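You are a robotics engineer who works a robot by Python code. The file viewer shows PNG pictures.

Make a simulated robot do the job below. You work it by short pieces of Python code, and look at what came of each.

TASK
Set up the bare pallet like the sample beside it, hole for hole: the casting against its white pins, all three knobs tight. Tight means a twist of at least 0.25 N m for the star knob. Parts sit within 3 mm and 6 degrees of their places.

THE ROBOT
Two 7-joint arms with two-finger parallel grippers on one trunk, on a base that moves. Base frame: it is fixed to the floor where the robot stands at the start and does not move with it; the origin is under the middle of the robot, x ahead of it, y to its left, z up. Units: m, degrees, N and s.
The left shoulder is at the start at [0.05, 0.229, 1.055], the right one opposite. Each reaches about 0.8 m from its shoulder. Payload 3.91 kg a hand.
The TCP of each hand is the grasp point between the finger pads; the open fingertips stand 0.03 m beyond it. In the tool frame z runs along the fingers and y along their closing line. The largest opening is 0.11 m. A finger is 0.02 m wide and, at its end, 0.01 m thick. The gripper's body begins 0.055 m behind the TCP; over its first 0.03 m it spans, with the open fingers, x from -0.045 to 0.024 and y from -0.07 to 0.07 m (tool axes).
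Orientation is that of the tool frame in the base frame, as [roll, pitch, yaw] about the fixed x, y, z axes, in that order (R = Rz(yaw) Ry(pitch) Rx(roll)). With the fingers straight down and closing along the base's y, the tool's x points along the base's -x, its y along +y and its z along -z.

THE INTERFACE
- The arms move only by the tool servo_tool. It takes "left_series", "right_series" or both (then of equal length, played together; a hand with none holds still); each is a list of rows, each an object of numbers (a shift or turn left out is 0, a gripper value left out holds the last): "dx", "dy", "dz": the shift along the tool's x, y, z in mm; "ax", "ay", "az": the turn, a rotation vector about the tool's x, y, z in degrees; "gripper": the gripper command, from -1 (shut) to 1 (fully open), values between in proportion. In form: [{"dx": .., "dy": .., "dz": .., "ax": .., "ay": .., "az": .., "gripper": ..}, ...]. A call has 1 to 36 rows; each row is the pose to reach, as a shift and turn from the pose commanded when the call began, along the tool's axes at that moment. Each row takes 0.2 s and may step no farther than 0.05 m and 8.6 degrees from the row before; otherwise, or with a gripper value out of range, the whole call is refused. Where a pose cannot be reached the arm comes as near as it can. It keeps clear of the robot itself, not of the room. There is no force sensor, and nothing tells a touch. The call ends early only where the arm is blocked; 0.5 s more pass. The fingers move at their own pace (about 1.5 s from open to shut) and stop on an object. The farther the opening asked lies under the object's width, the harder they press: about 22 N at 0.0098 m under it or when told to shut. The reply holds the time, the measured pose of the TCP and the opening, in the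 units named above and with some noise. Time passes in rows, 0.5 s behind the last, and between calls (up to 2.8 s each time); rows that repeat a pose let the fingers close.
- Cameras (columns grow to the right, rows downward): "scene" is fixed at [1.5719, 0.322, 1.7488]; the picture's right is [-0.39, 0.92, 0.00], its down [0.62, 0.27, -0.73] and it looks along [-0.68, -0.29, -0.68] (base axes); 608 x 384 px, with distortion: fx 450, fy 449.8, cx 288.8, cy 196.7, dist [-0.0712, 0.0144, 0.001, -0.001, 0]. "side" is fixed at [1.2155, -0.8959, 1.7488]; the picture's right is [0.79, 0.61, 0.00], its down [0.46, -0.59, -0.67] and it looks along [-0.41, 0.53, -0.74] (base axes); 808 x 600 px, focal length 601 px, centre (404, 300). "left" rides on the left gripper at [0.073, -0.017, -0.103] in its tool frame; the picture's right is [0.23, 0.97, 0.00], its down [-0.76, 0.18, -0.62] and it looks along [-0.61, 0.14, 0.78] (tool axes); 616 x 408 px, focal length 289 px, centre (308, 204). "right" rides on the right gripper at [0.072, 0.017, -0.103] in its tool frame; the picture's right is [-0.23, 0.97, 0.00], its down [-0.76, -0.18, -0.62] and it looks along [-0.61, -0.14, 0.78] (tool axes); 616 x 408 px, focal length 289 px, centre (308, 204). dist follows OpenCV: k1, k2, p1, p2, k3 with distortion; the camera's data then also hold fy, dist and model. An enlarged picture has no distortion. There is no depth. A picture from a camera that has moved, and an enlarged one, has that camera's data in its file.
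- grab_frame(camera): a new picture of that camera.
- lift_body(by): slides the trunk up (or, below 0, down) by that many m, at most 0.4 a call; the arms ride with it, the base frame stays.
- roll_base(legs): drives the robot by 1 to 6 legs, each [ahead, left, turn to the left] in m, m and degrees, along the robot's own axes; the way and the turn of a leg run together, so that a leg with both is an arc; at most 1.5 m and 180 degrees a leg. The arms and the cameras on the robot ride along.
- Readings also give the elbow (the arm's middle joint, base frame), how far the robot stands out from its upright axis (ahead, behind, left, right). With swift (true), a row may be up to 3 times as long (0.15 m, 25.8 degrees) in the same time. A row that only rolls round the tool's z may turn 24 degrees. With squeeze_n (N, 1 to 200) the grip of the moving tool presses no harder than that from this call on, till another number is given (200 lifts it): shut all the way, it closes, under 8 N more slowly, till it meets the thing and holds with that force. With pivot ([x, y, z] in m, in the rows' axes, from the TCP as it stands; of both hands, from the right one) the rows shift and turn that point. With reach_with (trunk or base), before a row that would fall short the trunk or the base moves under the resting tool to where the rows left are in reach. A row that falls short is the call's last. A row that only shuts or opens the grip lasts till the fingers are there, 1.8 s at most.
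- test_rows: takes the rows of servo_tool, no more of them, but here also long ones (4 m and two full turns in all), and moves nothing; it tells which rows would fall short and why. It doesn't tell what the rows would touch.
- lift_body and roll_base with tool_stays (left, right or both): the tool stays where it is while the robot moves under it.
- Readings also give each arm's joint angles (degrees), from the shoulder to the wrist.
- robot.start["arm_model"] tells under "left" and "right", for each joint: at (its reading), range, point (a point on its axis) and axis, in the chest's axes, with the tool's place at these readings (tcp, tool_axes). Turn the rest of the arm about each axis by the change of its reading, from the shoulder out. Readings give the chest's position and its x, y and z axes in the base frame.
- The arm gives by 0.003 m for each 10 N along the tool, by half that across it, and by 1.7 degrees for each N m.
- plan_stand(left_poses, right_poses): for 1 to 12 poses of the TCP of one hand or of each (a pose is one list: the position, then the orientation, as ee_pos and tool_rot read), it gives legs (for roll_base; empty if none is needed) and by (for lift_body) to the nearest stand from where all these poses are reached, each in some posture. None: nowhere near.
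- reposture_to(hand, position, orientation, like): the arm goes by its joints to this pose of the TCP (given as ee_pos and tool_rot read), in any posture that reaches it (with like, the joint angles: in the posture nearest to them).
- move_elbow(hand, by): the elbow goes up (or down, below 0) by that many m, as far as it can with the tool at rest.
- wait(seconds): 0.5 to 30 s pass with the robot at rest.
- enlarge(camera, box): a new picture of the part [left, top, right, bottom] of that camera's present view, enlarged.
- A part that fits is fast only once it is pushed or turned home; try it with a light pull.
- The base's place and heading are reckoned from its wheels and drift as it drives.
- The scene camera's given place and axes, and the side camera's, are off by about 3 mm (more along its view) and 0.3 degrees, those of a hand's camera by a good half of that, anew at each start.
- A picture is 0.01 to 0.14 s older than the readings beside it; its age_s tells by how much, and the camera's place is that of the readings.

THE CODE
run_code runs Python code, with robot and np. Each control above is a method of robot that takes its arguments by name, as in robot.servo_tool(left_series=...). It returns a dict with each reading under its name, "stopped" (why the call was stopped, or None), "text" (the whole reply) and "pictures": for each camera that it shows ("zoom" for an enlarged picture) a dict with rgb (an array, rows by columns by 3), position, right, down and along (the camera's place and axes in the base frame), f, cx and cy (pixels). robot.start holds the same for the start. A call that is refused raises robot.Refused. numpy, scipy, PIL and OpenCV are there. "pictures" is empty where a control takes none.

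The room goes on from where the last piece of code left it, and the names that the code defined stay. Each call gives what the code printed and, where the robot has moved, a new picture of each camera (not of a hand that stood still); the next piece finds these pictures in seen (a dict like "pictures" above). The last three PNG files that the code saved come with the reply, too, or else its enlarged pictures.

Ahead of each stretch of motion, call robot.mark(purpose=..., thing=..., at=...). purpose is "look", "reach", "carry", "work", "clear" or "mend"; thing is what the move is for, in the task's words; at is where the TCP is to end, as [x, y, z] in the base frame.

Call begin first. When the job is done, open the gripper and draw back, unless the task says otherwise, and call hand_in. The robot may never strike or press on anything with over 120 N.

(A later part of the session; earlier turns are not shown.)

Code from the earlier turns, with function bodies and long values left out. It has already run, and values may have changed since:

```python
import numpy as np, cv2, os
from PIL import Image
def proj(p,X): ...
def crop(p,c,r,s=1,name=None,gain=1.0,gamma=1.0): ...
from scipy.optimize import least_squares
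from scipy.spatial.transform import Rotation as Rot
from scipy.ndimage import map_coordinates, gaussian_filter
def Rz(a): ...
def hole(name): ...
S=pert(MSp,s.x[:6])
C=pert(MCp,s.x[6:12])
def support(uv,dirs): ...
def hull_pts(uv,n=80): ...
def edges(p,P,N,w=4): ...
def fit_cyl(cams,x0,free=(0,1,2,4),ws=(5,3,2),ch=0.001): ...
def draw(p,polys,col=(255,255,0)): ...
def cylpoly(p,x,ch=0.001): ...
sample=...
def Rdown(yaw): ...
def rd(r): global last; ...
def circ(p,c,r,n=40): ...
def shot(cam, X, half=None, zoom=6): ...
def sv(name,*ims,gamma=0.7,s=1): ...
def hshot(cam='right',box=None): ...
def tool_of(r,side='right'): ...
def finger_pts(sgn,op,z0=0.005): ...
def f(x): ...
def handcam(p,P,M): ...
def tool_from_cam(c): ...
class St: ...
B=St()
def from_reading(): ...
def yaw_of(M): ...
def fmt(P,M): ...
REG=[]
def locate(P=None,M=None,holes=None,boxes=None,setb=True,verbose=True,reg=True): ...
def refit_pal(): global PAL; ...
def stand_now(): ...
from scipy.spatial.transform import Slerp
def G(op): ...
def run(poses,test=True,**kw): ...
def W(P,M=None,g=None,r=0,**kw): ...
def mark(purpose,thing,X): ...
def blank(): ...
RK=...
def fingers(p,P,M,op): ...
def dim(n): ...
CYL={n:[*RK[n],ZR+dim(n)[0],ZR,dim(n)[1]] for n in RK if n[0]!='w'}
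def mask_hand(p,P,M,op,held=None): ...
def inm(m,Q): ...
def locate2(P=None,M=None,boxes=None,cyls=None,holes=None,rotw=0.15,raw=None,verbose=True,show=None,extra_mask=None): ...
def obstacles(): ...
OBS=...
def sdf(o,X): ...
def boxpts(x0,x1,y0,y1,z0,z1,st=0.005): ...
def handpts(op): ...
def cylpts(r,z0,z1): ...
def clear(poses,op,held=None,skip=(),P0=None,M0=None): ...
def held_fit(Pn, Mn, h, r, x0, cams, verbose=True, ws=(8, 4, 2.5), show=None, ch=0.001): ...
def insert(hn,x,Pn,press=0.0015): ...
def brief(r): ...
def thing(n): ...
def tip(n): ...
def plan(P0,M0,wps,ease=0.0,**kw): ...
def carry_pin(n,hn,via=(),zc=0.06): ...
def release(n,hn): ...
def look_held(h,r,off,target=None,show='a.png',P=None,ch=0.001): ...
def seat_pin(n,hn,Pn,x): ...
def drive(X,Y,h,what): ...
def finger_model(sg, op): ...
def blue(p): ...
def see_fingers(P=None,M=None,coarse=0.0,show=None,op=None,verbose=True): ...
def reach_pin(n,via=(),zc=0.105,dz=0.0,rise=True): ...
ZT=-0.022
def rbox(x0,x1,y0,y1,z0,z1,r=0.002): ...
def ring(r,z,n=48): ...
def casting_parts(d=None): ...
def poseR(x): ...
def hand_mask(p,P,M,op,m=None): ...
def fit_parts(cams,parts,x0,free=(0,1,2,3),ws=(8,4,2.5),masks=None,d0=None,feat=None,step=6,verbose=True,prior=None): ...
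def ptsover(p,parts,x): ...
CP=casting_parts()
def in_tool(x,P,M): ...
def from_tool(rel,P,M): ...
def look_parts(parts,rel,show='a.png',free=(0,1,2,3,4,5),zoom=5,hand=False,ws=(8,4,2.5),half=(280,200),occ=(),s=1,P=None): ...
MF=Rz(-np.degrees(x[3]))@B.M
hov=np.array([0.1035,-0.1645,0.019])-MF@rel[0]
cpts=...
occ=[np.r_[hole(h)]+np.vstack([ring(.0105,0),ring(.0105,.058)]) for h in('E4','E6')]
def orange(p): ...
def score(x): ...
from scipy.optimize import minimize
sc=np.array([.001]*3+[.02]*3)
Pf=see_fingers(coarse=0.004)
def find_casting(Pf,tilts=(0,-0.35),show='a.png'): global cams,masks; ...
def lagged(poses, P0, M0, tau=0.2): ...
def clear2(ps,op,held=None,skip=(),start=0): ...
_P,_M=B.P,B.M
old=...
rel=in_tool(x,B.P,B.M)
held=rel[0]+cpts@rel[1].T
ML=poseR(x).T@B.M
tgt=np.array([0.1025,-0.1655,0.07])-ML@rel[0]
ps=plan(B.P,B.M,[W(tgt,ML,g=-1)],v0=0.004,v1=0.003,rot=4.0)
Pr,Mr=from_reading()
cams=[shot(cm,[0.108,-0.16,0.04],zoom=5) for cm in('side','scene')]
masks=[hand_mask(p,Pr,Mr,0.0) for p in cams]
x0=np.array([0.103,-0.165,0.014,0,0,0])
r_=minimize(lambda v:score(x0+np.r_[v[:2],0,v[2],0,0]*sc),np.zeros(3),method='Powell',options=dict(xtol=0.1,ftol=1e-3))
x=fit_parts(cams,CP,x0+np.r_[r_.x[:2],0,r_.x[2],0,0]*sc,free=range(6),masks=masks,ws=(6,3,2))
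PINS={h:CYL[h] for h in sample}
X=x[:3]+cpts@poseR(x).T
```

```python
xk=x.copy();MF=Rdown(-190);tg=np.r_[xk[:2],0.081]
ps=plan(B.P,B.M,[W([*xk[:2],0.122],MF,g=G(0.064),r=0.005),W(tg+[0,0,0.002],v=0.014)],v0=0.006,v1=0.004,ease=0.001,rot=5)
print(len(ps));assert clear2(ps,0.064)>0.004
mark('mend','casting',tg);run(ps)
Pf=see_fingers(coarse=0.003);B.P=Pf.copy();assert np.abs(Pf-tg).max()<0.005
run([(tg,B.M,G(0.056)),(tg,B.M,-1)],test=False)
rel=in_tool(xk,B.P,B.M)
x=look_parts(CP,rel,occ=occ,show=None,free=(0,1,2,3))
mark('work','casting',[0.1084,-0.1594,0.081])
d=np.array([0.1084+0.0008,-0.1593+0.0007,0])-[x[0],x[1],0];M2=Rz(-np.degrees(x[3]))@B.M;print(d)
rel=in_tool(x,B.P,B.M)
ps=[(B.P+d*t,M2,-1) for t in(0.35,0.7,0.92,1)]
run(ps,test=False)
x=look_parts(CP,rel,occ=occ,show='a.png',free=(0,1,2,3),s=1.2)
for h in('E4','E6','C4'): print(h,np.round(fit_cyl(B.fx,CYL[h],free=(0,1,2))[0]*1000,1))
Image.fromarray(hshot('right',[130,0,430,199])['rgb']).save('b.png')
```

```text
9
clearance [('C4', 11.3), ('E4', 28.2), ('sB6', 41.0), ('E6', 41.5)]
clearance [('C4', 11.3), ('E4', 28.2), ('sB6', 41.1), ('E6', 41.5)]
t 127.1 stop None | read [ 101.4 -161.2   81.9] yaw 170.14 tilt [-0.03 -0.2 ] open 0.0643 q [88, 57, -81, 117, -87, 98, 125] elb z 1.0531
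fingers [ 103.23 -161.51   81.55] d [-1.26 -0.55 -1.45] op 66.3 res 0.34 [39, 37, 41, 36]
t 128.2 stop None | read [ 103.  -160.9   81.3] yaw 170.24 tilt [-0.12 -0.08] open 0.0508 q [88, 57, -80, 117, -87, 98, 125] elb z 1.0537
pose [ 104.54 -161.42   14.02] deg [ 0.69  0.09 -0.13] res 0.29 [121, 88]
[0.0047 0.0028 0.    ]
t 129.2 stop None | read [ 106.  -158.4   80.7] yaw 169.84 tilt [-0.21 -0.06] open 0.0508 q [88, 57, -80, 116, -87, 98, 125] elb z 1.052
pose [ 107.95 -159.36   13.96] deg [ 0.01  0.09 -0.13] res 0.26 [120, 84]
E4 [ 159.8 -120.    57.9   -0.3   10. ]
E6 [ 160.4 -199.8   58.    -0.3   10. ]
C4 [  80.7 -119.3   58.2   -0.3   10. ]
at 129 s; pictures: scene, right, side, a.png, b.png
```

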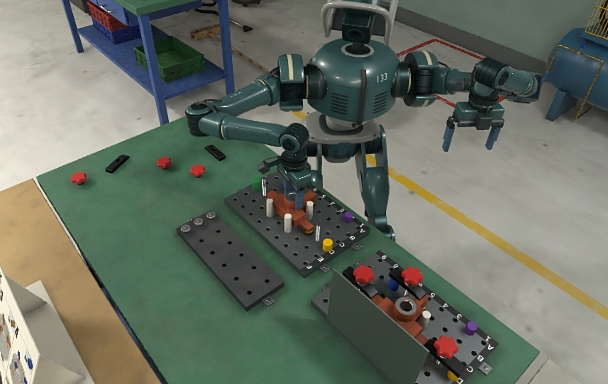

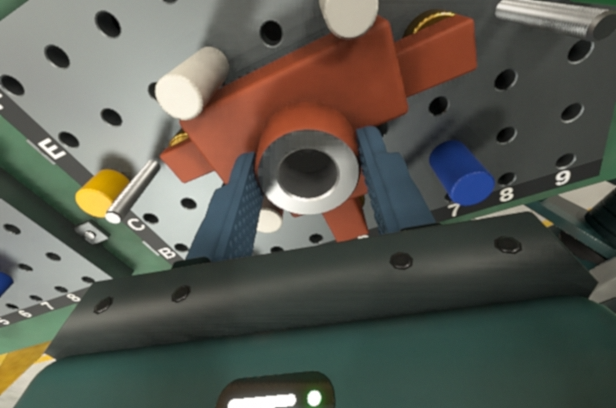

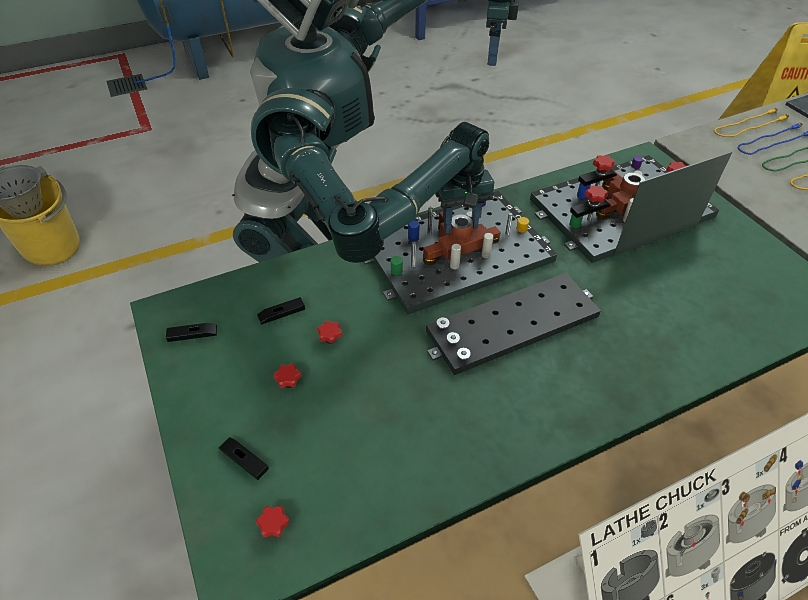

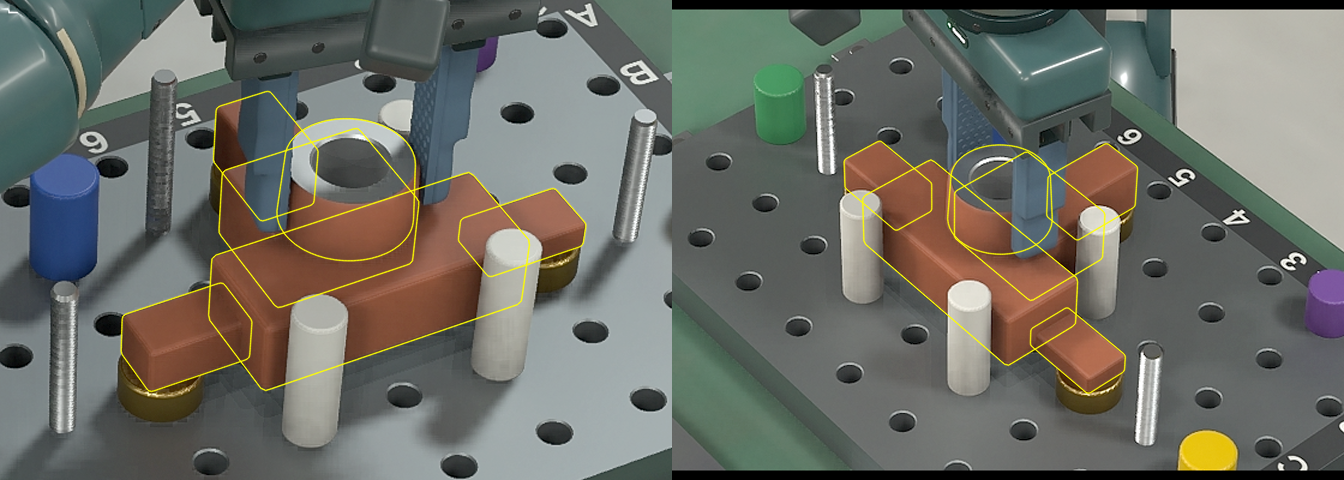

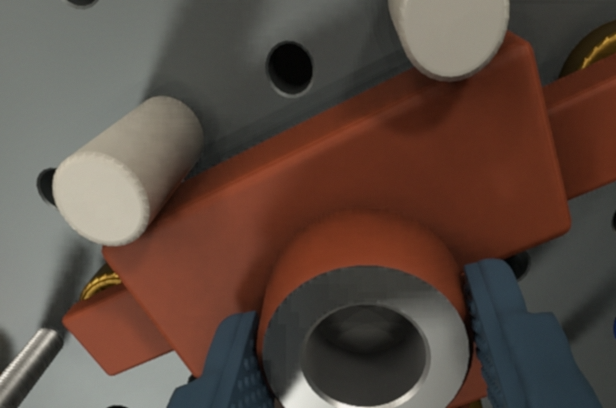

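```python
d=np.array([0.0008,0.0006,0]);rel=in_tool(x,B.P,B.M)
run([(B.P+d*t,B.M,-1) for t in(0.8,1,1)],test=False)
x=look_parts(CP,rel,occ=occ,show=None,free=(0,1,2,3))
def fit_pin(cams,c,masks=None):
    parts=[np.vstack([ring(c[4]-.001,0),ring(c[4],.001),ring(c[4],c[2]-c[3]-.001),ring(c[4]-.001,c[2]-c[3])])]
    return fit_parts(cams,parts,[c[0],c[1],c[3],0,0,0],free=(0,1,2,4,5),ws=(5,3,2),masks=masks,step=3)
for h in('E4','E6'): fit_pin(B.fx,CYL[h])
print('C4',np.round(fit_cyl(B.fx,CYL['C4'],free=(0,1,2))[0]*1000,1))
# models of the clamps
def clamp_parts(d=None):
    d=KD if d is None else d   # origin: under the slot's centre; +y toward the nose
    w,y0,y1,y2,h,hn=d
    return [np.array([[sx*w,y,z] for sx in(-1,1) for y,z in((y0,0),(y0,h),(y2,h),(y1,hn),(y1,0))])]
KD=np.array([.0128,-.054,.042,.022,.014,.006])
CL={}
for n,c,a in(('A',(84,-755),-105+90),('B',(107.3,-585),180),('C',(392,-742),118)):
    pass
heel={'A':(np.array([71.6,-804.7]),np.array([97.5,-712.1])),'B':(np.array([107.2,-531.1]),np.array([107.7,-627.2])),'C':(np.array([439.5,-716.5]),np.array([355.2,-761.2]))}
ims=[]
for n,(a,b) in heel.items():
    u=(b-a)/np.linalg.norm(b-a);o=(a+u*54)/1000;yaw=np.arctan2(u[1],u[0])-np.pi/2
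    cs=[crop(p,proj(p,[*o,-0.015]),(190,150)) for p in(S,C)]
    xx,dd=fit_parts(cs,clamp_parts,[*o,ZT,yaw,0,0],free=(0,1,3),d0=KD,ws=(6,3,2),step=3);print(np.round(dd*1000,1));CL[n]=xx
    q=crop(S,proj(S,[*o,-0.008]),(80,60),3,gamma=0.5)
    slot=np.vstack([ring(.0055,0.014,24)+[0,s_*.005,0] for s_ in(-1,1)])
    ims.append(draw(q,ptsover(q,[slot],xx)))
sv('a.png',*ims,gamma=1)
```

```text
t 129.9 stop None | read [ 108.  -158.6   80.8] yaw 169.84 tilt [-0.33 -0.14] open 0.0508 q [88, 57, -80, 116, -87, 98, 124] elb z 1.052
pose [ 108.62 -158.99   13.98] deg [ 0.02  0.09 -0.13] res 0.24 [119, 85]
pose [ 160.47 -120.15   -0.28] deg [ 0.   -0.29 -0.4 ] res 0.17 [104, 79]
pose [ 160.7  -199.95   -0.16] deg [ 0.   -0.41  0.02] res 0.19 [104, 77]
C4 [  81.2 -118.8   58.8   -0.3   10. ]
pose [  86.21 -752.66  -22.  ] deg [-15.58   0.     0.  ] res 0.24 [252, 100]
[ 12.9 -53.9  42.   22.   13.8   5.9]
pose [ 107.85 -584.99  -22.  ] deg [-179.92    0.      0.  ] res 0.15 [238, 113]
[ 12.7 -53.9  42.   23.5  14.3   5.8]
pose [ 391.88 -741.76  -22.  ] deg [-242.18    0.      0.  ] res 0.16 [261, 132]
[ 12.9 -53.8  41.8  22.   14.1   5.9]
at 130 s; pictures: scene, side, a.png
```

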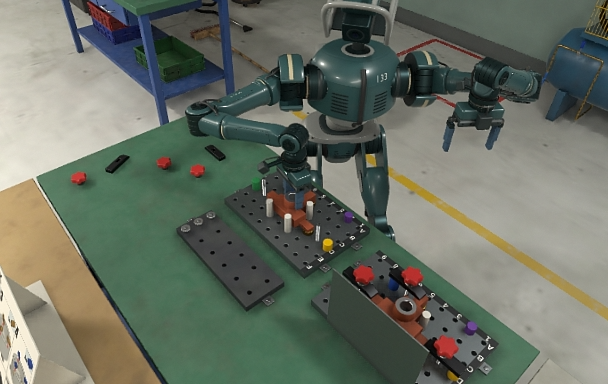

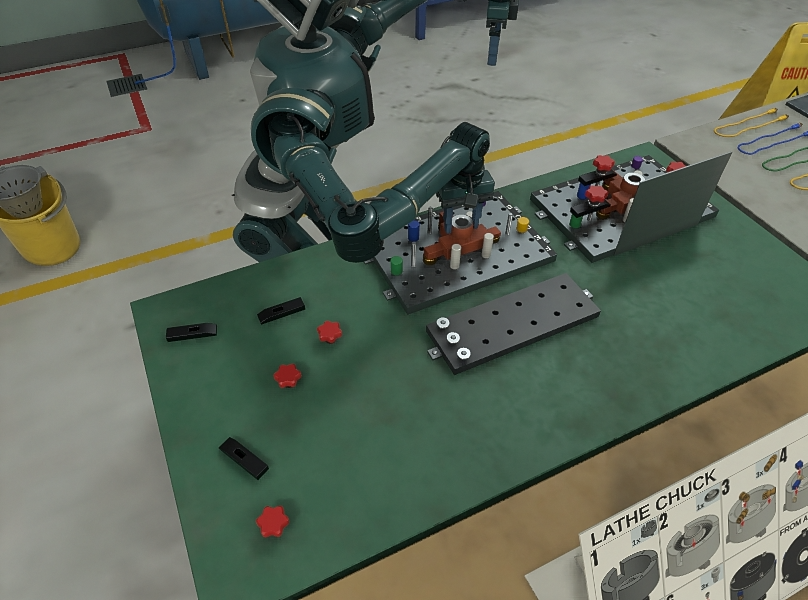

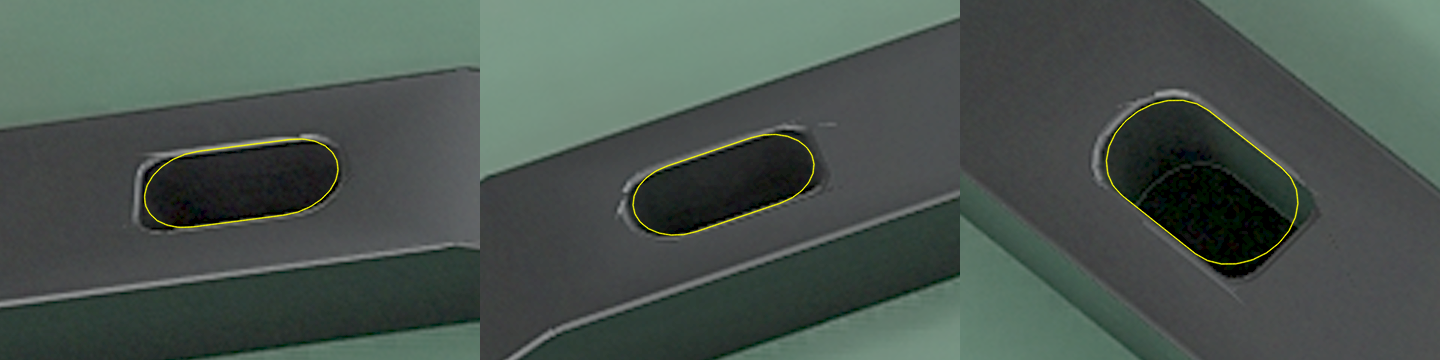

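```python
xk=x.copy()
OBS.update({'cbody':('b',[.128,-.159,.030],[.0225,.055,.016],0),'cstem':('b',[.086,-.159,.030],[.021,.030,.016],0),'cboss':('c',[.1086,-.159,.072,.046,.026]),
 'lugB':('b',[.047,-.159,.028],[.019,.012,.014],0),'lugD7':('b',[.1208,-.232,.024],[.012,.019,.010],0),'lugD3':('b',[.1208,-.086,.020],[.012,.019,.006],0)})
KD=np.array([.0129,-.054,.042,.022,.014,.0059]);KP=clamp_parts()
for n,xx in CL.items(): OBS['clamp'+n]=('b',xx[:3]+poseR(xx)@[0,-.006,.007],[.013,.048,.007],np.degrees(xx[3]))
B.P=B.P-np.r_[0.0012,0.0008,0]*0
top=np.r_[B.P[:2],0.112];mark('clear','casting',top);g=G(0.064)
run([(B.P,B.M,g)]+plan(B.P,B.M,[W(top,g=g)],v0=0.01,v1=0.02),test=False)
def reach_clamp(n,psi,via,gy=-0.009):
    xx=CL[n];M=Rdown(psi);tg=xx[:3]+poseR(xx)@[0,gy,0.0325];op=0.044
    wps=[W(v,m,g=G(op),r=0.05) for v,m in via]+[W([*tg[:2],0.075],M,g=G(op),r=0.025),W(tg+[0,0,0.004],v=0.025)]
    ps=plan(B.P,B.M,wps,v0=0.02,v1=0.004,ease=0.001);print(len(ps))
    assert clear2(ps,op,skip=('table',))>0.003
    mark('reach','clamp',tg);run(ps)
    return tg
tg=reach_clamp('C',np.degrees(CL['C'][3])+90,[([0.125,-0.175,0.135],None),([0.3,-0.45,0.125],Rdown(-165))])
Pf=see_fingers(coarse=0.004,show='a.png');REG.append((tool_of(last),(Pf,B.M)))
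def hand_on(parts,x,P,box=(200,40,440,260),free=(0,1,2,3),show=None,**kw):
    hc=handcam(hshot('right',list(box)),P,B.M);m=mask_hand(hc,P,B.M,last['right_opening'])
    y=fit_parts([hc],parts,x,free=free,masks=[m],ws=(10,5,3),step=4,**kw)
    if show: sv(show,draw(hc,ptsover(hc,parts,y)),gamma=0.55)
    return y
y=hand_on(KP,CL['C'],Pf,free=(0,1,3),show='b.png');print(np.round(CL['C'][:3]*1000,2),np.degrees(CL['C'][3]))
```

```text
t 131.2 stop None | read [ 109.8 -158.   113.7] yaw 169.24 tilt [-0.33 -0.14] open 0.0639 q [91, 56, -78, 114, -84, 101, 125] elb z 1.061
20
clearance [('clampC', 9.0), ('cboss', 14.8), ('C4', 36.5), ('E4', 36.6)]
clearance [('clampC', 7.8), ('cboss', 12.2), ('C4', 32.6), ('E4', 35.4)]
t 135.7 stop None | read [ 401.2 -737.5   18.3] yaw -152.06 tilt [-0.04 -0.14] open 0.0439 q [90, 108, -96, 46, -86, 86, -35] elb z 1.0536
fingers [ 399.21 -739.16   18.09] d [-0.63 -1.61  3.59] op 45.9 res 0.43 [19, 45, 51]
pose [ 391.88 -741.76  -22.  ] deg [-242.18    0.      0.  ] res 1.19 [200]
[ 391.88 -741.76  -22.  ] -242.17690590471307
at 136 s; pictures: scene, right, side, a.png, b.png
```

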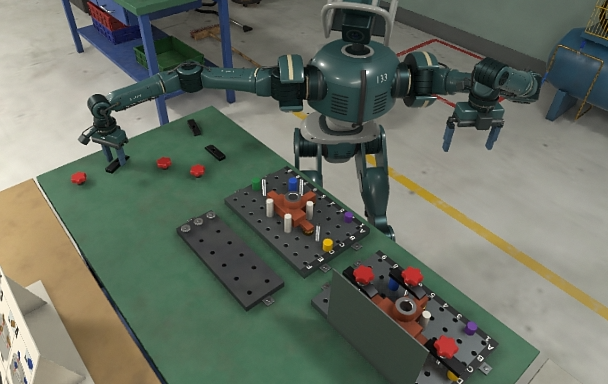

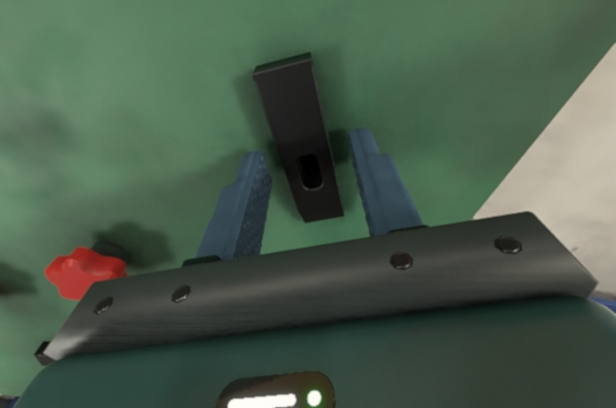

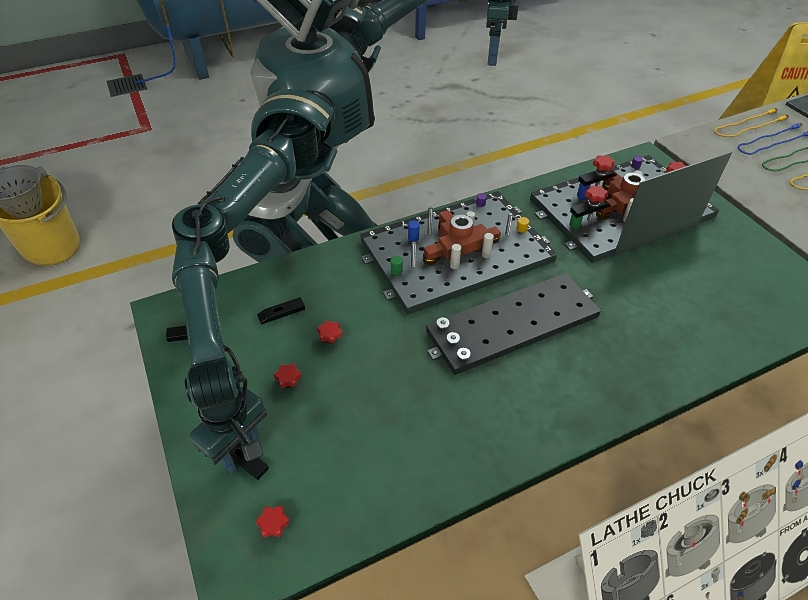

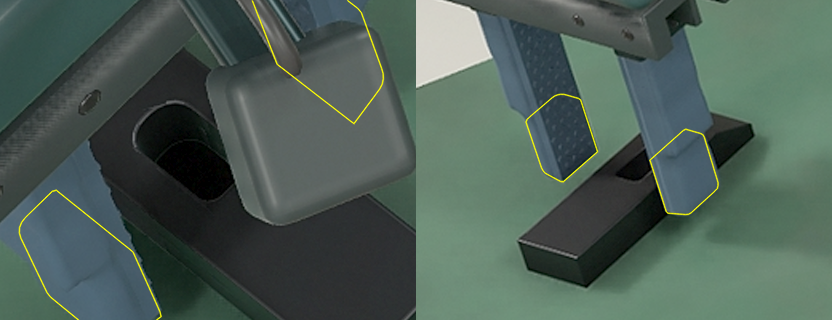

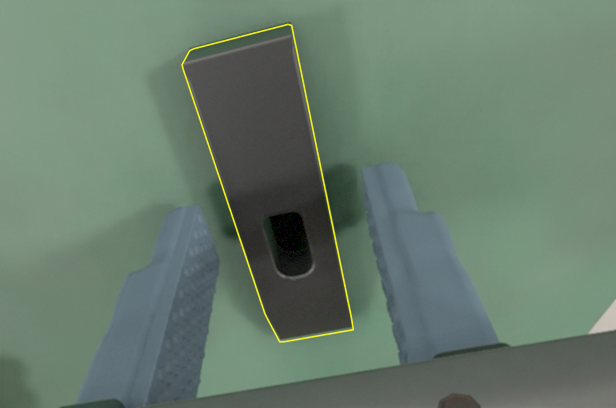

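```python
import inspect
def fit_parts(cams,parts,x0,free=(0,1,2,3),ws=(8,4,2.5),masks=None,d0=None,feat=None,step=6,verbose=True,prior=None):
    x0=np.array(x0,float);x=x0.copy();free=list(free);d=None if d0 is None else np.array(d0,float)
    get=(lambda d:parts(d)) if callable(parts) else (lambda d:parts)
    sc6=np.array([.001,.001,.001,.01,.01,.01])
    for w in ws:
        E=[];PT=get(d)
        for ci,p in enumerate(cams):
            uvs=[proj(p,x[:3]+F@poseR(x).T) for F in PT];sil=np.zeros(p['rgb'].shape[:2],np.uint8)
            for uv in uvs: cv2.fillConvexPoly(sil,cv2.convexHull(np.round(uv-0.5).astype(np.int32)),1)
            for i,uv in enumerate(uvs):
                per=cv2.arcLength(cv2.convexHull(uv.astype(np.float32)),True);Q,N=hull_pts(uv,max(12,int(per/step)))
                ok=inm(sil,Q+N*2.5)&inm(sil,Q+N*(w+2))
                if masks is not None: ok&=inm(masks[ci],Q+N*3)&inm(masks[ci],Q-N*3)
                if ok.sum()<2: continue
                Q,g=edges(p if feat is None else feat(p),Q[ok],N[ok],w);k_=g>(0.003 if feat is None else 0.008);E.append((p,i,Q[k_],N[ok][k_]))
        def un(v):
            y=x.copy();y[free]+=(v[:len(free)]-1)*sc6[free];return y,(None if d is None else d+(v[len(free):]-1)*0.001)
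        def f(v):
            y,dd=un(v);PT=get(dd);R=poseR(y)
            r=[support(proj(p,y[:3]+PT[i]@R.T),N)-(Q*N).sum(1) for p,i,Q,N in E]
            if d is not None: r.append((dd-d0)/0.002)
            r.append((y-x0)/(np.array([.01,.01,.01,.1,.05,.05]) if prior is None else prior))
            return np.concatenate(r)
        s=least_squares(f,np.ones(len(free)+(0 if d is None else len(d))),loss='soft_l1' if w>=5 else 'cauchy',f_scale=0.6);x,d=un(s.x)
    if verbose: print('pose',np.round(x[:3]*1000,2),'deg',np.round(np.degrees(x[3:]),2),'res',np.median(np.abs(s.fun)).round(2),[sum(len(e[2]) for e in E if e[0] is p) for p in cams])
    return (x,d) if d is not None else x
y=hand_on(KP,CL['C'],Pf,free=(0,1,2,3))
def grip_clamp(n,tg,Pf):
    B.P=Pf.copy();assert np.abs(Pf-tg).max()<0.009
    run([((B.P+tg)/2,B.M,G(0.038)),(tg,B.M,G(0.033)),(tg,B.M,-1)],test=False)
    assert abs(last['right_opening']-0.026)<0.003
    OBS.pop('clamp'+n);B.rel=in_tool(CL[n],B.P,B.M)
kpts=boxpts(-.013,.013,-.054,.042,0,.014,.004);kpts=kpts[~((np.abs(kpts[:,0])<0.0056)&(np.abs(kpts[:,1])<0.0106))]
STUD={'B6':0.076,'D8':0.068,'D2':0.060};SEAT={'B6':0.042,'D8':0.034,'D2':0.026};KYAW={'B6':0,'D8':0,'D2':180}
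def carry_clamp(hn,via,zc=0.09):
    rel=B.rel;x=from_tool(rel,B.P,B.M);dyaw=(KYAW[hn]-np.degrees(x[3])+180)%360-180
    dyaw=B.dyaw if getattr(B,'dyaw',None) is not None else dyaw;B.dyaw=None
    Mf=Rz(dyaw)@B.M;hov=hole(hn)+[0,0,STUD[hn]+0.006]-Mf@rel[0];z=zc+rel[0][2]
    wps=[W(B.P+[0,0,0.05],g=-1,r=0.03)]+[W([*v,z],Rz(dyaw*t)@B.M,r=0.07) for v,t in via]+[W([*hov[:2],z],Mf,r=0.015),W(hov,v=0.012)]
    ps=plan(B.P,B.M,wps,v0=0.006,v1=0.004,ease=0.001);print(len(ps))
    assert clear2(ps,0.026,rel[0]+kpts@rel[1].T,start=2)>0.004
    mark('carry','clamp',hov-[0,0,0.04]);run(ps)
grip_clamp('C',tg,Pf)
carry_clamp('D2',[((0.3,-0.45),0.45),((0.23,-0.1),1.0)])
def look_clamp(hn,show='a.png',free=(0,1,2,3,4,5)):
    Pf=see_fingers(verbose=True)
    x=look_parts(KP,B.rel,show=None,zoom=6,free=free,P=Pf,occ=[hole(h)+np.vstack([ring(.0105,0),ring(.0105,.058)]) for h in('E4','E6')])
    hc=handcam(hshot('right',[215,40,415,250]),Pf,B.M)
    ims=[draw(q,ptsover(q,KP,x)+[cylpoly(q,[*hole(hn)[:2],STUD[hn],0,.005],.0012)]) for q in [crop(p,proj(p,x[:3]),(170,130),1.4,gamma=0.55) for p in B.fx]+[crop(hc,(308,204),(200,200),1,gamma=0.55)]]
    sv(show,*ims,gamma=1);print('in tool',np.round(in_tool(x,Pf,B.M)[0]*1000,2),np.round(B.rel[0]*1000,2))
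    return Pf,x
Pf,x=look_clamp('D2')
```

```text
pose [ 392.04 -741.41  -22.68] deg [-242.22    0.      0.  ] res 0.77 [200]
t 136.9 stop None | read [ 401.3 -736.3    9.8] yaw -152.06 tilt [-0.04 -0.14] open 0.0258 q [90, 107, -98, 46, -84, 84, -35] elb z 1.0502
24
clearance [('sD2', 7.2), ('cbody', 29.7), ('E4', 32.3), ('C4', 37.5)]
clearance [('sD2', 7.2), ('cbody', 29.8), ('E4', 32.1), ('C4', 37.6)]
t 142.0 stop None | read [120.3 -30.7  95.2] yaw -89.76 tilt [-0.1 -0.2] open 0.0258 q [89, 34, -79, 86, -91, 100, 16] elb z 1.0524
fingers [119.92 -30.47  96.95] d [-0.08  0.53 -1.55] op 28.2 res 0.3 [32, 18, 31, 16]
pose [120.83 -39.96  63.5 ] deg [-179.52    0.61   -0.48] res 0.17 [61, 36]
in tool [-9.48  0.91 33.44] [-9.  -0.  32.5]
at 142 s; pictures: scene, right, side, a.png
```

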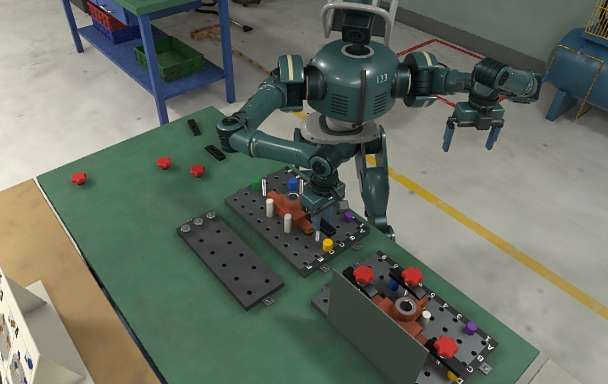

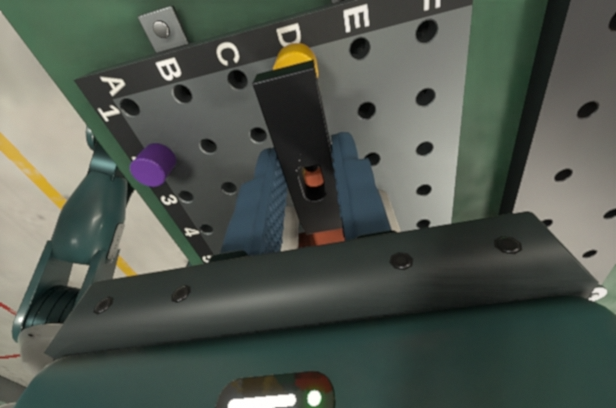

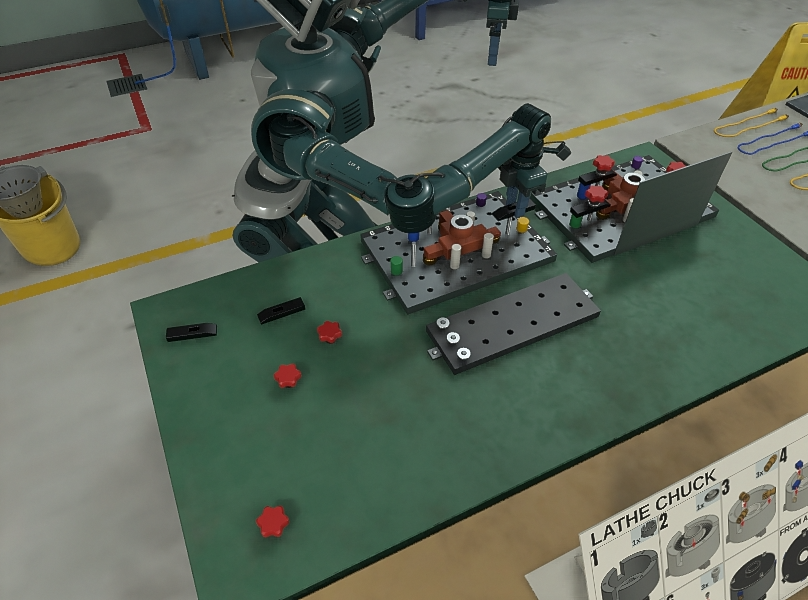

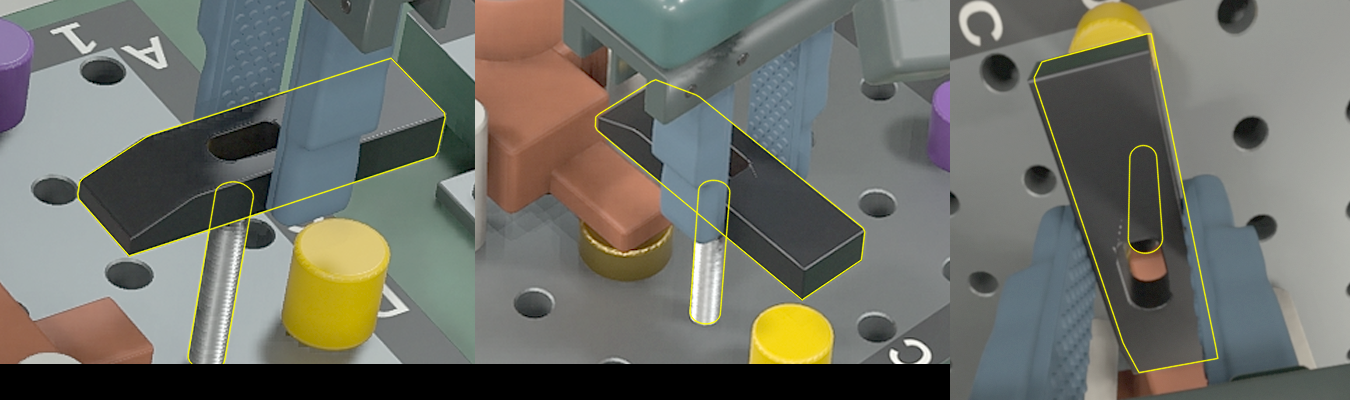

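```python
x4=fit_parts(B.fx,KP,np.r_[x[:4],0,0],masks=[hand_mask(p,Pf,B.M,0.026) for p in B.fx],ws=(4,2.5))
def lay_clamp(hn,x,Pf):
    B.P=x[:3]-B.M@B.rel[0]
    Mf=Rz((KYAW[hn]-np.degrees(x[3])+180)%360-180)@B.M
    at=lambda z:hole(hn)+[0,0,z]-Mf@B.rel[0]
    z0=STUD[hn];r0=from_reading()[0]-B.P
    run([(at(min(x[2],z0+0.003)),Mf,-1),(at(z0),Mf,-1),(at(z0-0.004),Mf,-1),(at(z0-0.008),Mf,-1)],test=False)
    dz=(from_reading()[0]-r0-B.P)[2];print('lag',dz);assert dz<0.004,'caught on the stud'
    run(plan(B.P,B.M,[W(at(SEAT[hn]-0.001),g=-1,v=0.01)],v0=0.008,v1=0.003,ease=0.001),test=False)
    x=look_parts(KP,B.rel,show=None,zoom=6,free=(0,1,2,3),P=B.P+[0,0,0.001])
    assert abs(x[2]-SEAT[hn])<0.0012
    return x
xm=x4.copy();xm[:2]=(2*x4[:2]+(Pf+B.M@B.rel[0])[:2])/3
x=lay_clamp('D2',xm,Pf)
sv('a.png',*[draw(q,ptsover(q,KP,x)) for q in [crop(p,proj(p,x[:3]),(170,130),1.4,gamma=0.55) for p in B.fx]],gamma=1)
```

```text
pose [120.85 -39.63  63.46] deg [-179.88    0.      0.  ] res 0.31 [60, 37]
t 143.2 stop None | read [119.6 -31.3  84.3] yaw -89.76 tilt [-0.1 -0.2] open 0.0258 q [88, 34, -80, 86, -92, 100, 16] elb z 1.046
lag 0.0005590066639048069
t 144.2 stop None | read [118.1 -28.9  57.4] yaw -89.76 tilt [-0.1 -0.2] open 0.0258 q [86, 34, -81, 86, -94, 97, 16] elb z 1.0365
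pose [120.27 -38.3   26.4 ] deg [179.85   0.     0.  ] res 0.26 [57, 34]
at 144 s; pictures: scene, right, side, a.png
```

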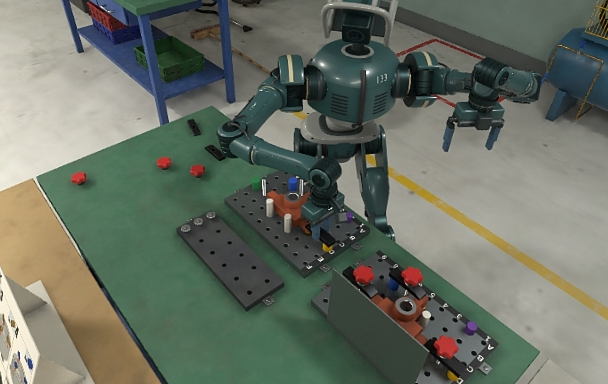

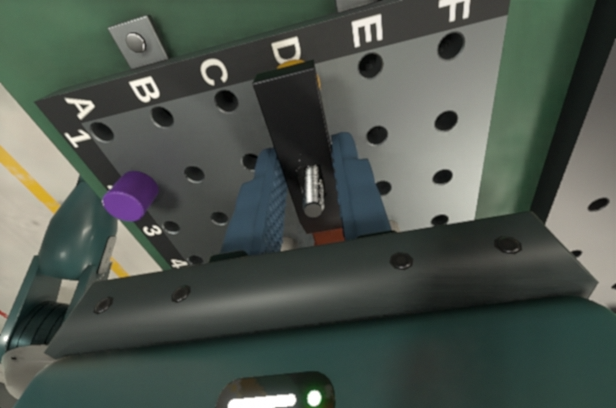

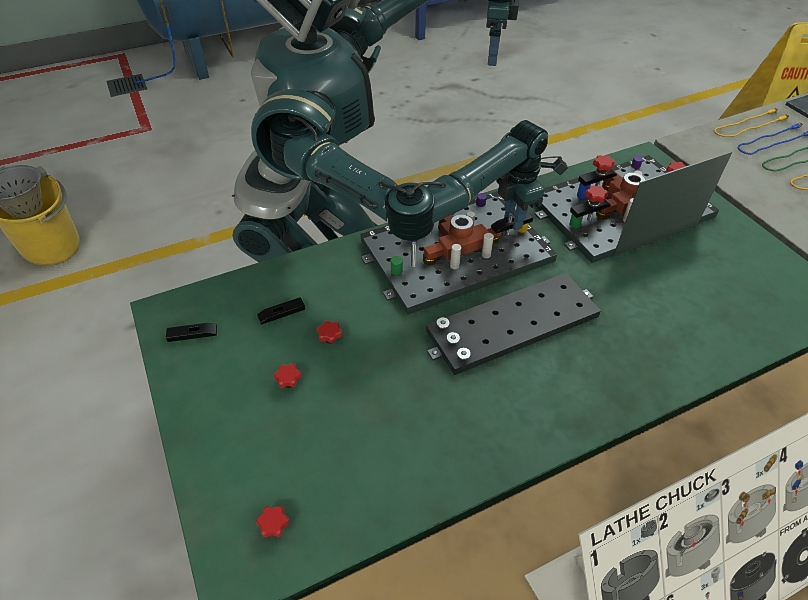

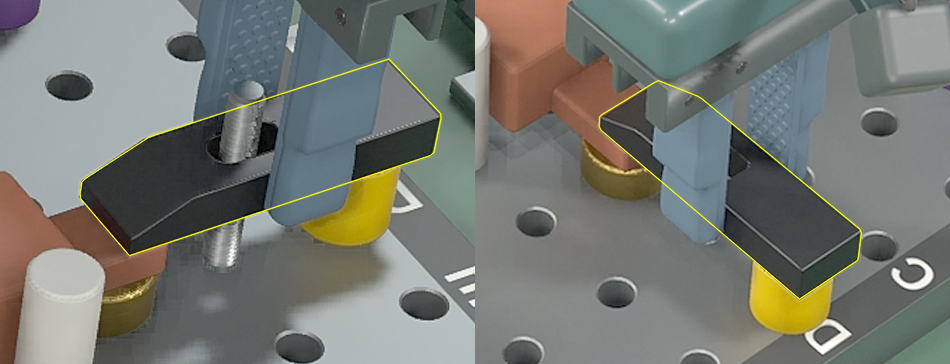

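```python
def centre_clamp(hn,x):
    d=hole(hn)-x[:3];d[2]=0;d[0]=0
    if abs(d[1])>0.0007:
        P0=B.P.copy()
        run([(P0+[0,0,0.002],B.M,-1),(P0+d+[0,0,0.002],B.M,-1),(P0+d+[0,0,0.0005],B.M,-1),(P0+d,B.M,-1)],test=False)
        x=look_parts(KP,B.rel,show=None,zoom=6,free=(0,1,2,3),P=B.P+[0,0,0.001])
    return x
def release_clamp(hn,x):
    OBS['cl'+hn]=('b',x[:3]+poseR(x)@[0,-.006,.007],[.013,.048,.007],np.degrees(x[3]))
    B.P=np.r_[(x[:3]-B.M@B.rel[0])[:2],B.P[2]]
    top=np.r_[B.P[:2],STUD[hn]+0.042];mark('clear','clamp',top);g=G(0.04)
    run([(B.P,B.M,g)]+plan(B.P,B.M,[W(top,g=g)],v0=0.012,v1=0.025),test=False)
x=centre_clamp('D2',x)
release_clamp('D2',x)
def star(R,r,z,n=72,ph=0):
    th=np.linspace(0,2*np.pi,n,endpoint=False);rr=(R+r)/2+(R-r)/2*np.cos(6*(th-ph));return np.stack([rr*np.cos(th),rr*np.sin(th),0*th+z],-1)
def rect(p,c,z,half=0.035,res=0.0001,gamma=0.7):
    g=np.arange(-half,half,res);gx,gy=np.meshgrid(g,g);uv=proj(p,np.stack([c[0]+gx,c[1]-gy,0*gx+z],-1)).astype(np.float32)-0.5
    return cv2.remap(p['rgb'],uv[...,0],uv[...,1],cv2.INTER_CUBIC)
K0={'k1':(.2153,-.5113),'k2':(.2805,-.6189),'k3':(.5327,-.7253)}
sv('a.png',rect(S,K0['k2'],0.0083,res=0.00014),rect(C,K0['k2'],0.0083,res=0.00014))
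ims=[]
for p in(S,C):
    q=crop(p,proj(p,[*RK['w3'],0.008]),60,4,gamma=0.7);ims.append(draw(q,[circ(q,[*RK['w3'],z],r) for z,r in((0.011,0.012),(0.0052,0.0127),(0.011,0.0055))]))
q=crop(C,proj(C,[*K0['k1'],-0.005]),60,4,gamma=0.7);ims.append(draw(q,[circ(q,[*K0['k1'],z],r) for z,r in((ZT,0.012),(0.0083,0.024),(-0.005,0.024))]))
sv('b.png',*ims,gamma=1)
```

```text
t 145.1 stop None | read [118.  -31.6  57.2] yaw -89.76 tilt [-0.1 -0.2] open 0.0258 q [86, 35, -81, 87, -94, 97, 16] elb z 1.0347
pose [119.83 -40.71  26.25] deg [179.88   0.     0.  ] res 0.3 [56, 32]
t 146.4 stop None | read [118.8 -32.1 100. ] yaw -89.76 tilt [-0.1 -0.2] open 0.0399 q [90, 34, -79, 86, -91, 101, 16] elb z 1.0536
at 146 s; pictures: scene, right, side, a.png, b.png
```

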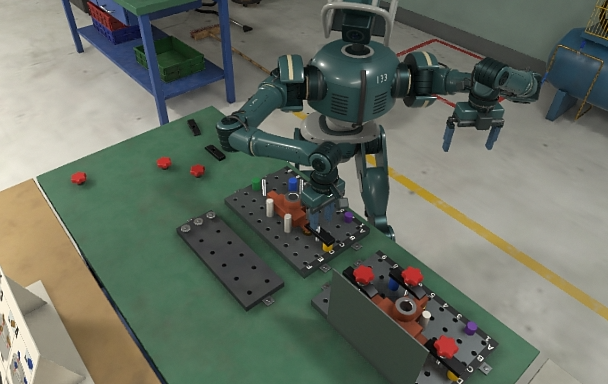

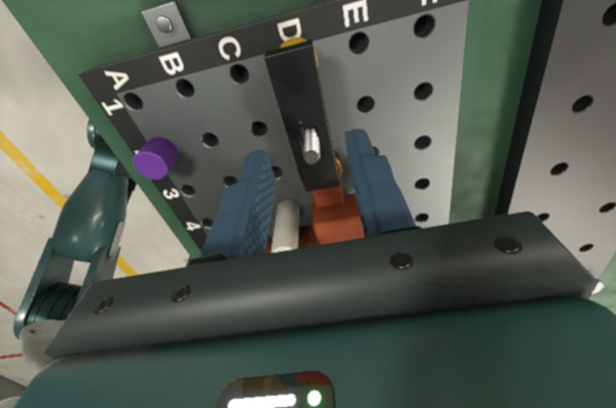

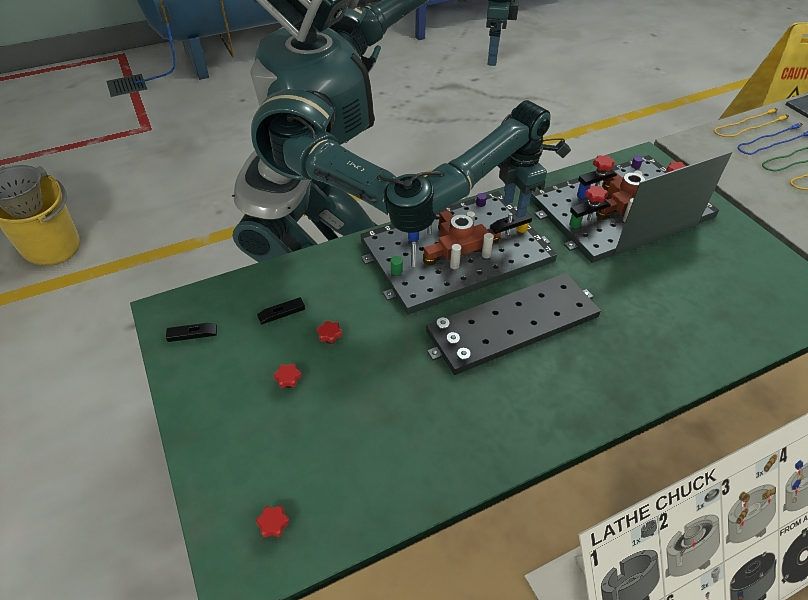

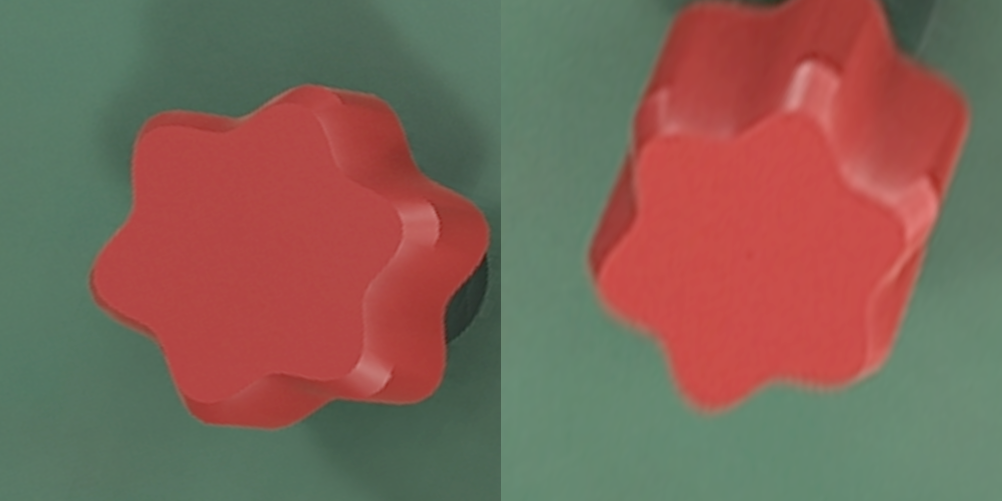

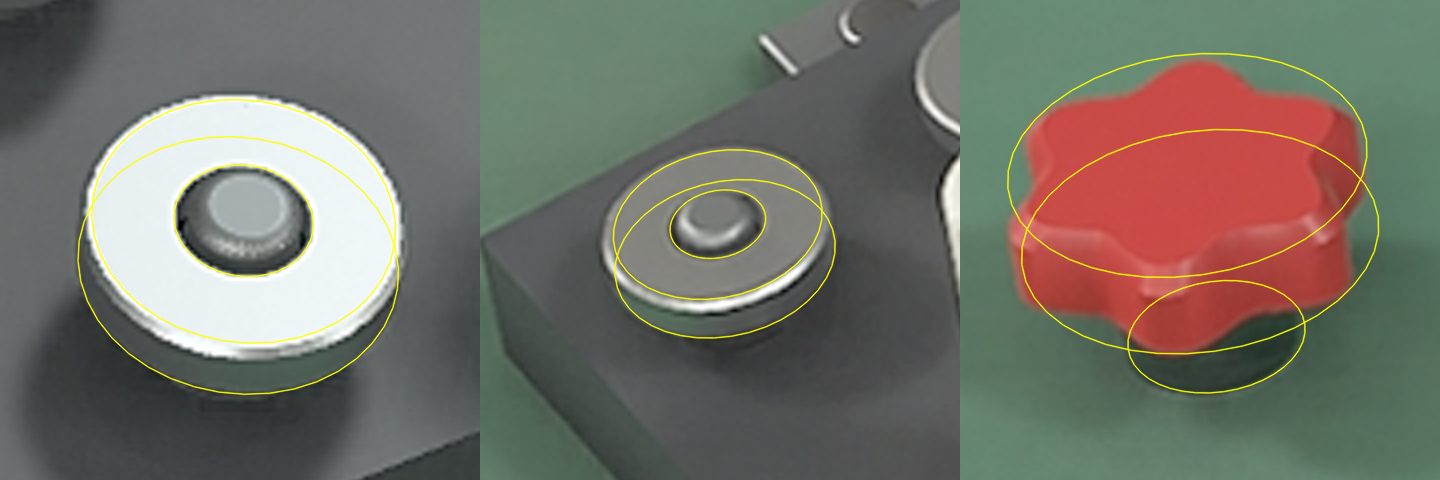

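```python
def knob_parts(d=None):
    R,rv,H,hb,top,rh=KN if d is None else d
    parts=[]
    for i in range(6):
        th=np.radians(np.linspace(-15,15,11));rr=(R+rv)/2+(R-rv)/2*np.cos(6*th);th=th+i*np.pi/3
        pr=np.stack([rr*np.cos(th),rr*np.sin(th),0*th],-1);pt=pr*(1-top/np.linalg.norm(pr,axis=1))[:,None]
        parts.append(np.vstack([pr+[0,0,hb],pr+[0,0,H-0.0025],pt+[0,0,H],[[0,0,hb],[0,0,H]]]))
    parts.append(np.vstack([ring(rv+0.0004,hb),ring(rv+0.0004,H-.0025),ring(rv-0.0003,H)]))
    parts.append(np.vstack([ring(rh,0),ring(rh,hb)]))
    return parts
KN=np.array([.024,.0185,.030,.017,.002,.012])
def red(p):
    if 'rd' not in p:
        a=p['rgb'].astype(np.float32)+1;m=(a[...,0]/a[...,1]>1.7)&(a[...,1]/a[...,2]<1.25)&(a[...,0]>40)
        q={k_:p[k_] for k_ in('position','right','down','along','f','cx','cy')};q['rgb']=np.repeat((gaussian_filter(m.astype(np.float32),0.7)*255).astype(np.uint8)[...,None],3,2);p['rd']=q
    return p['rd']
def knob_phase(cams,x,masks=None):
    best=[];PT=knob_parts()[:7]
    for a in np.arange(0,60,3.):
        y=x.copy();y[3]=np.radians(a);s=0
        for i,p in enumerate(cams):
            sil=np.zeros(p['rgb'].shape[:2],np.uint8)
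            for F in PT: cv2.fillConvexPoly(sil,cv2.convexHull(proj(p,y[:3]+F@poseR(y).T).astype(np.int32)),1)
            e=(sil>0)^(red(p)['rgb'][...,0]>128);s+=e.sum() if masks is None else e[masks[i]==0].sum()
        best.append((s,a))
    return np.radians(min(best)[1])
KX={};ims=[];ds=[]
for n,c in K0.items():
    cs=[crop(p,proj(p,[*c,-0.005]),110) for p in(S,C)];x0=np.array([*c,ZT,0,0,0]);x0[3]=knob_phase(cs,x0)
    KX[n],dd=fit_parts(cs,knob_parts,x0,free=(0,1,3),d0=KN,ws=(5,3,2),step=2);ds.append(dd);print(np.round(dd*1000,1))
KN=np.mean(ds,0);NP=knob_parts()
sv('b.png',*[draw(q,ptsover(q,NP,KX['k3'])) for q in(crop(p,(110,110),100,2,gamma=0.7) for p in cs)],gamma=1)
WZ=0.0058
def reach_washer(n,via,M):
    tg=np.r_[RK[n],WZ-0.0008+0.03];op=0.04
    wps=[W(v,m,g=G(op),r=0.05) for v,m in via]+[W([*tg[:2],0.085],M,g=G(op),r=0.025),W(tg+[0,0,0.002],v=0.025)]
    ps=plan(B.P,B.M,wps,v0=0.02,v1=0.004,ease=0.001);print(len(ps))
    assert clear2(ps,op)>0.003
    mark('reach','washer',tg);run(ps)
    return tg
tg=reach_washer('w3',[([0.14,-0.05,0.125],None)],Rdown(0))
Pf=see_fingers(coarse=0.004,show='a.png');REG.append((tool_of(last),(Pf,B.M)))
WP=[np.vstack([ring(.0125,0),ring(.013,.0005),ring(.013,.0045),ring(.0125,.005)])]
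y=hand_on(WP,[*RK['w3'],WZ,0,0,0],Pf,box=(240,90,380,220),free=(0,1),show='c.png')
```

```text
pose [ 216.08 -511.58  -22.  ] deg [52.41  0.    0.  ] res 0.29 [244, 158]
[24.9 19.6 30.5 17.8  2.1 11.9]
pose [ 280.92 -619.3   -22.  ] deg [10.88  0.    0.  ] res 0.28 [267, 152]
[24.9 19.7 30.6 18.1  2.2 11.8]
pose [ 533.23 -725.82  -22.  ] deg [7.03 0.   0.  ] res 0.27 [311, 166]
[25.  19.7 30.6 18.2  2.2 11.8]
16
clearance [('w3', 7.3), ('rack', 9.3), ('sD2', 19.1), ('w2', 25.0)]
clearance [('w3', 6.3), ('rack', 9.4), ('sD2', 18.9), ('w2', 23.0)]
t 149.9 stop None | read [ 383.  -301.7   36.9] yaw 0.14 tilt [-0.4 -0.2] open 0.0399 q [79, 76, -77, 77, -93, 92, -124] elb z 1.0442
fingers [ 382.8  -302.82   37.02] d [ 0.8  -0.82  0.02] op 41.9 res 0.24 [34, 28, 29, 42]
pose [ 381.77 -302.1     5.8 ] deg [0. 0. 0.] res 0.21 [122]
at 150 s; pictures: scene, right, side, b.png, a.png, c.png
```

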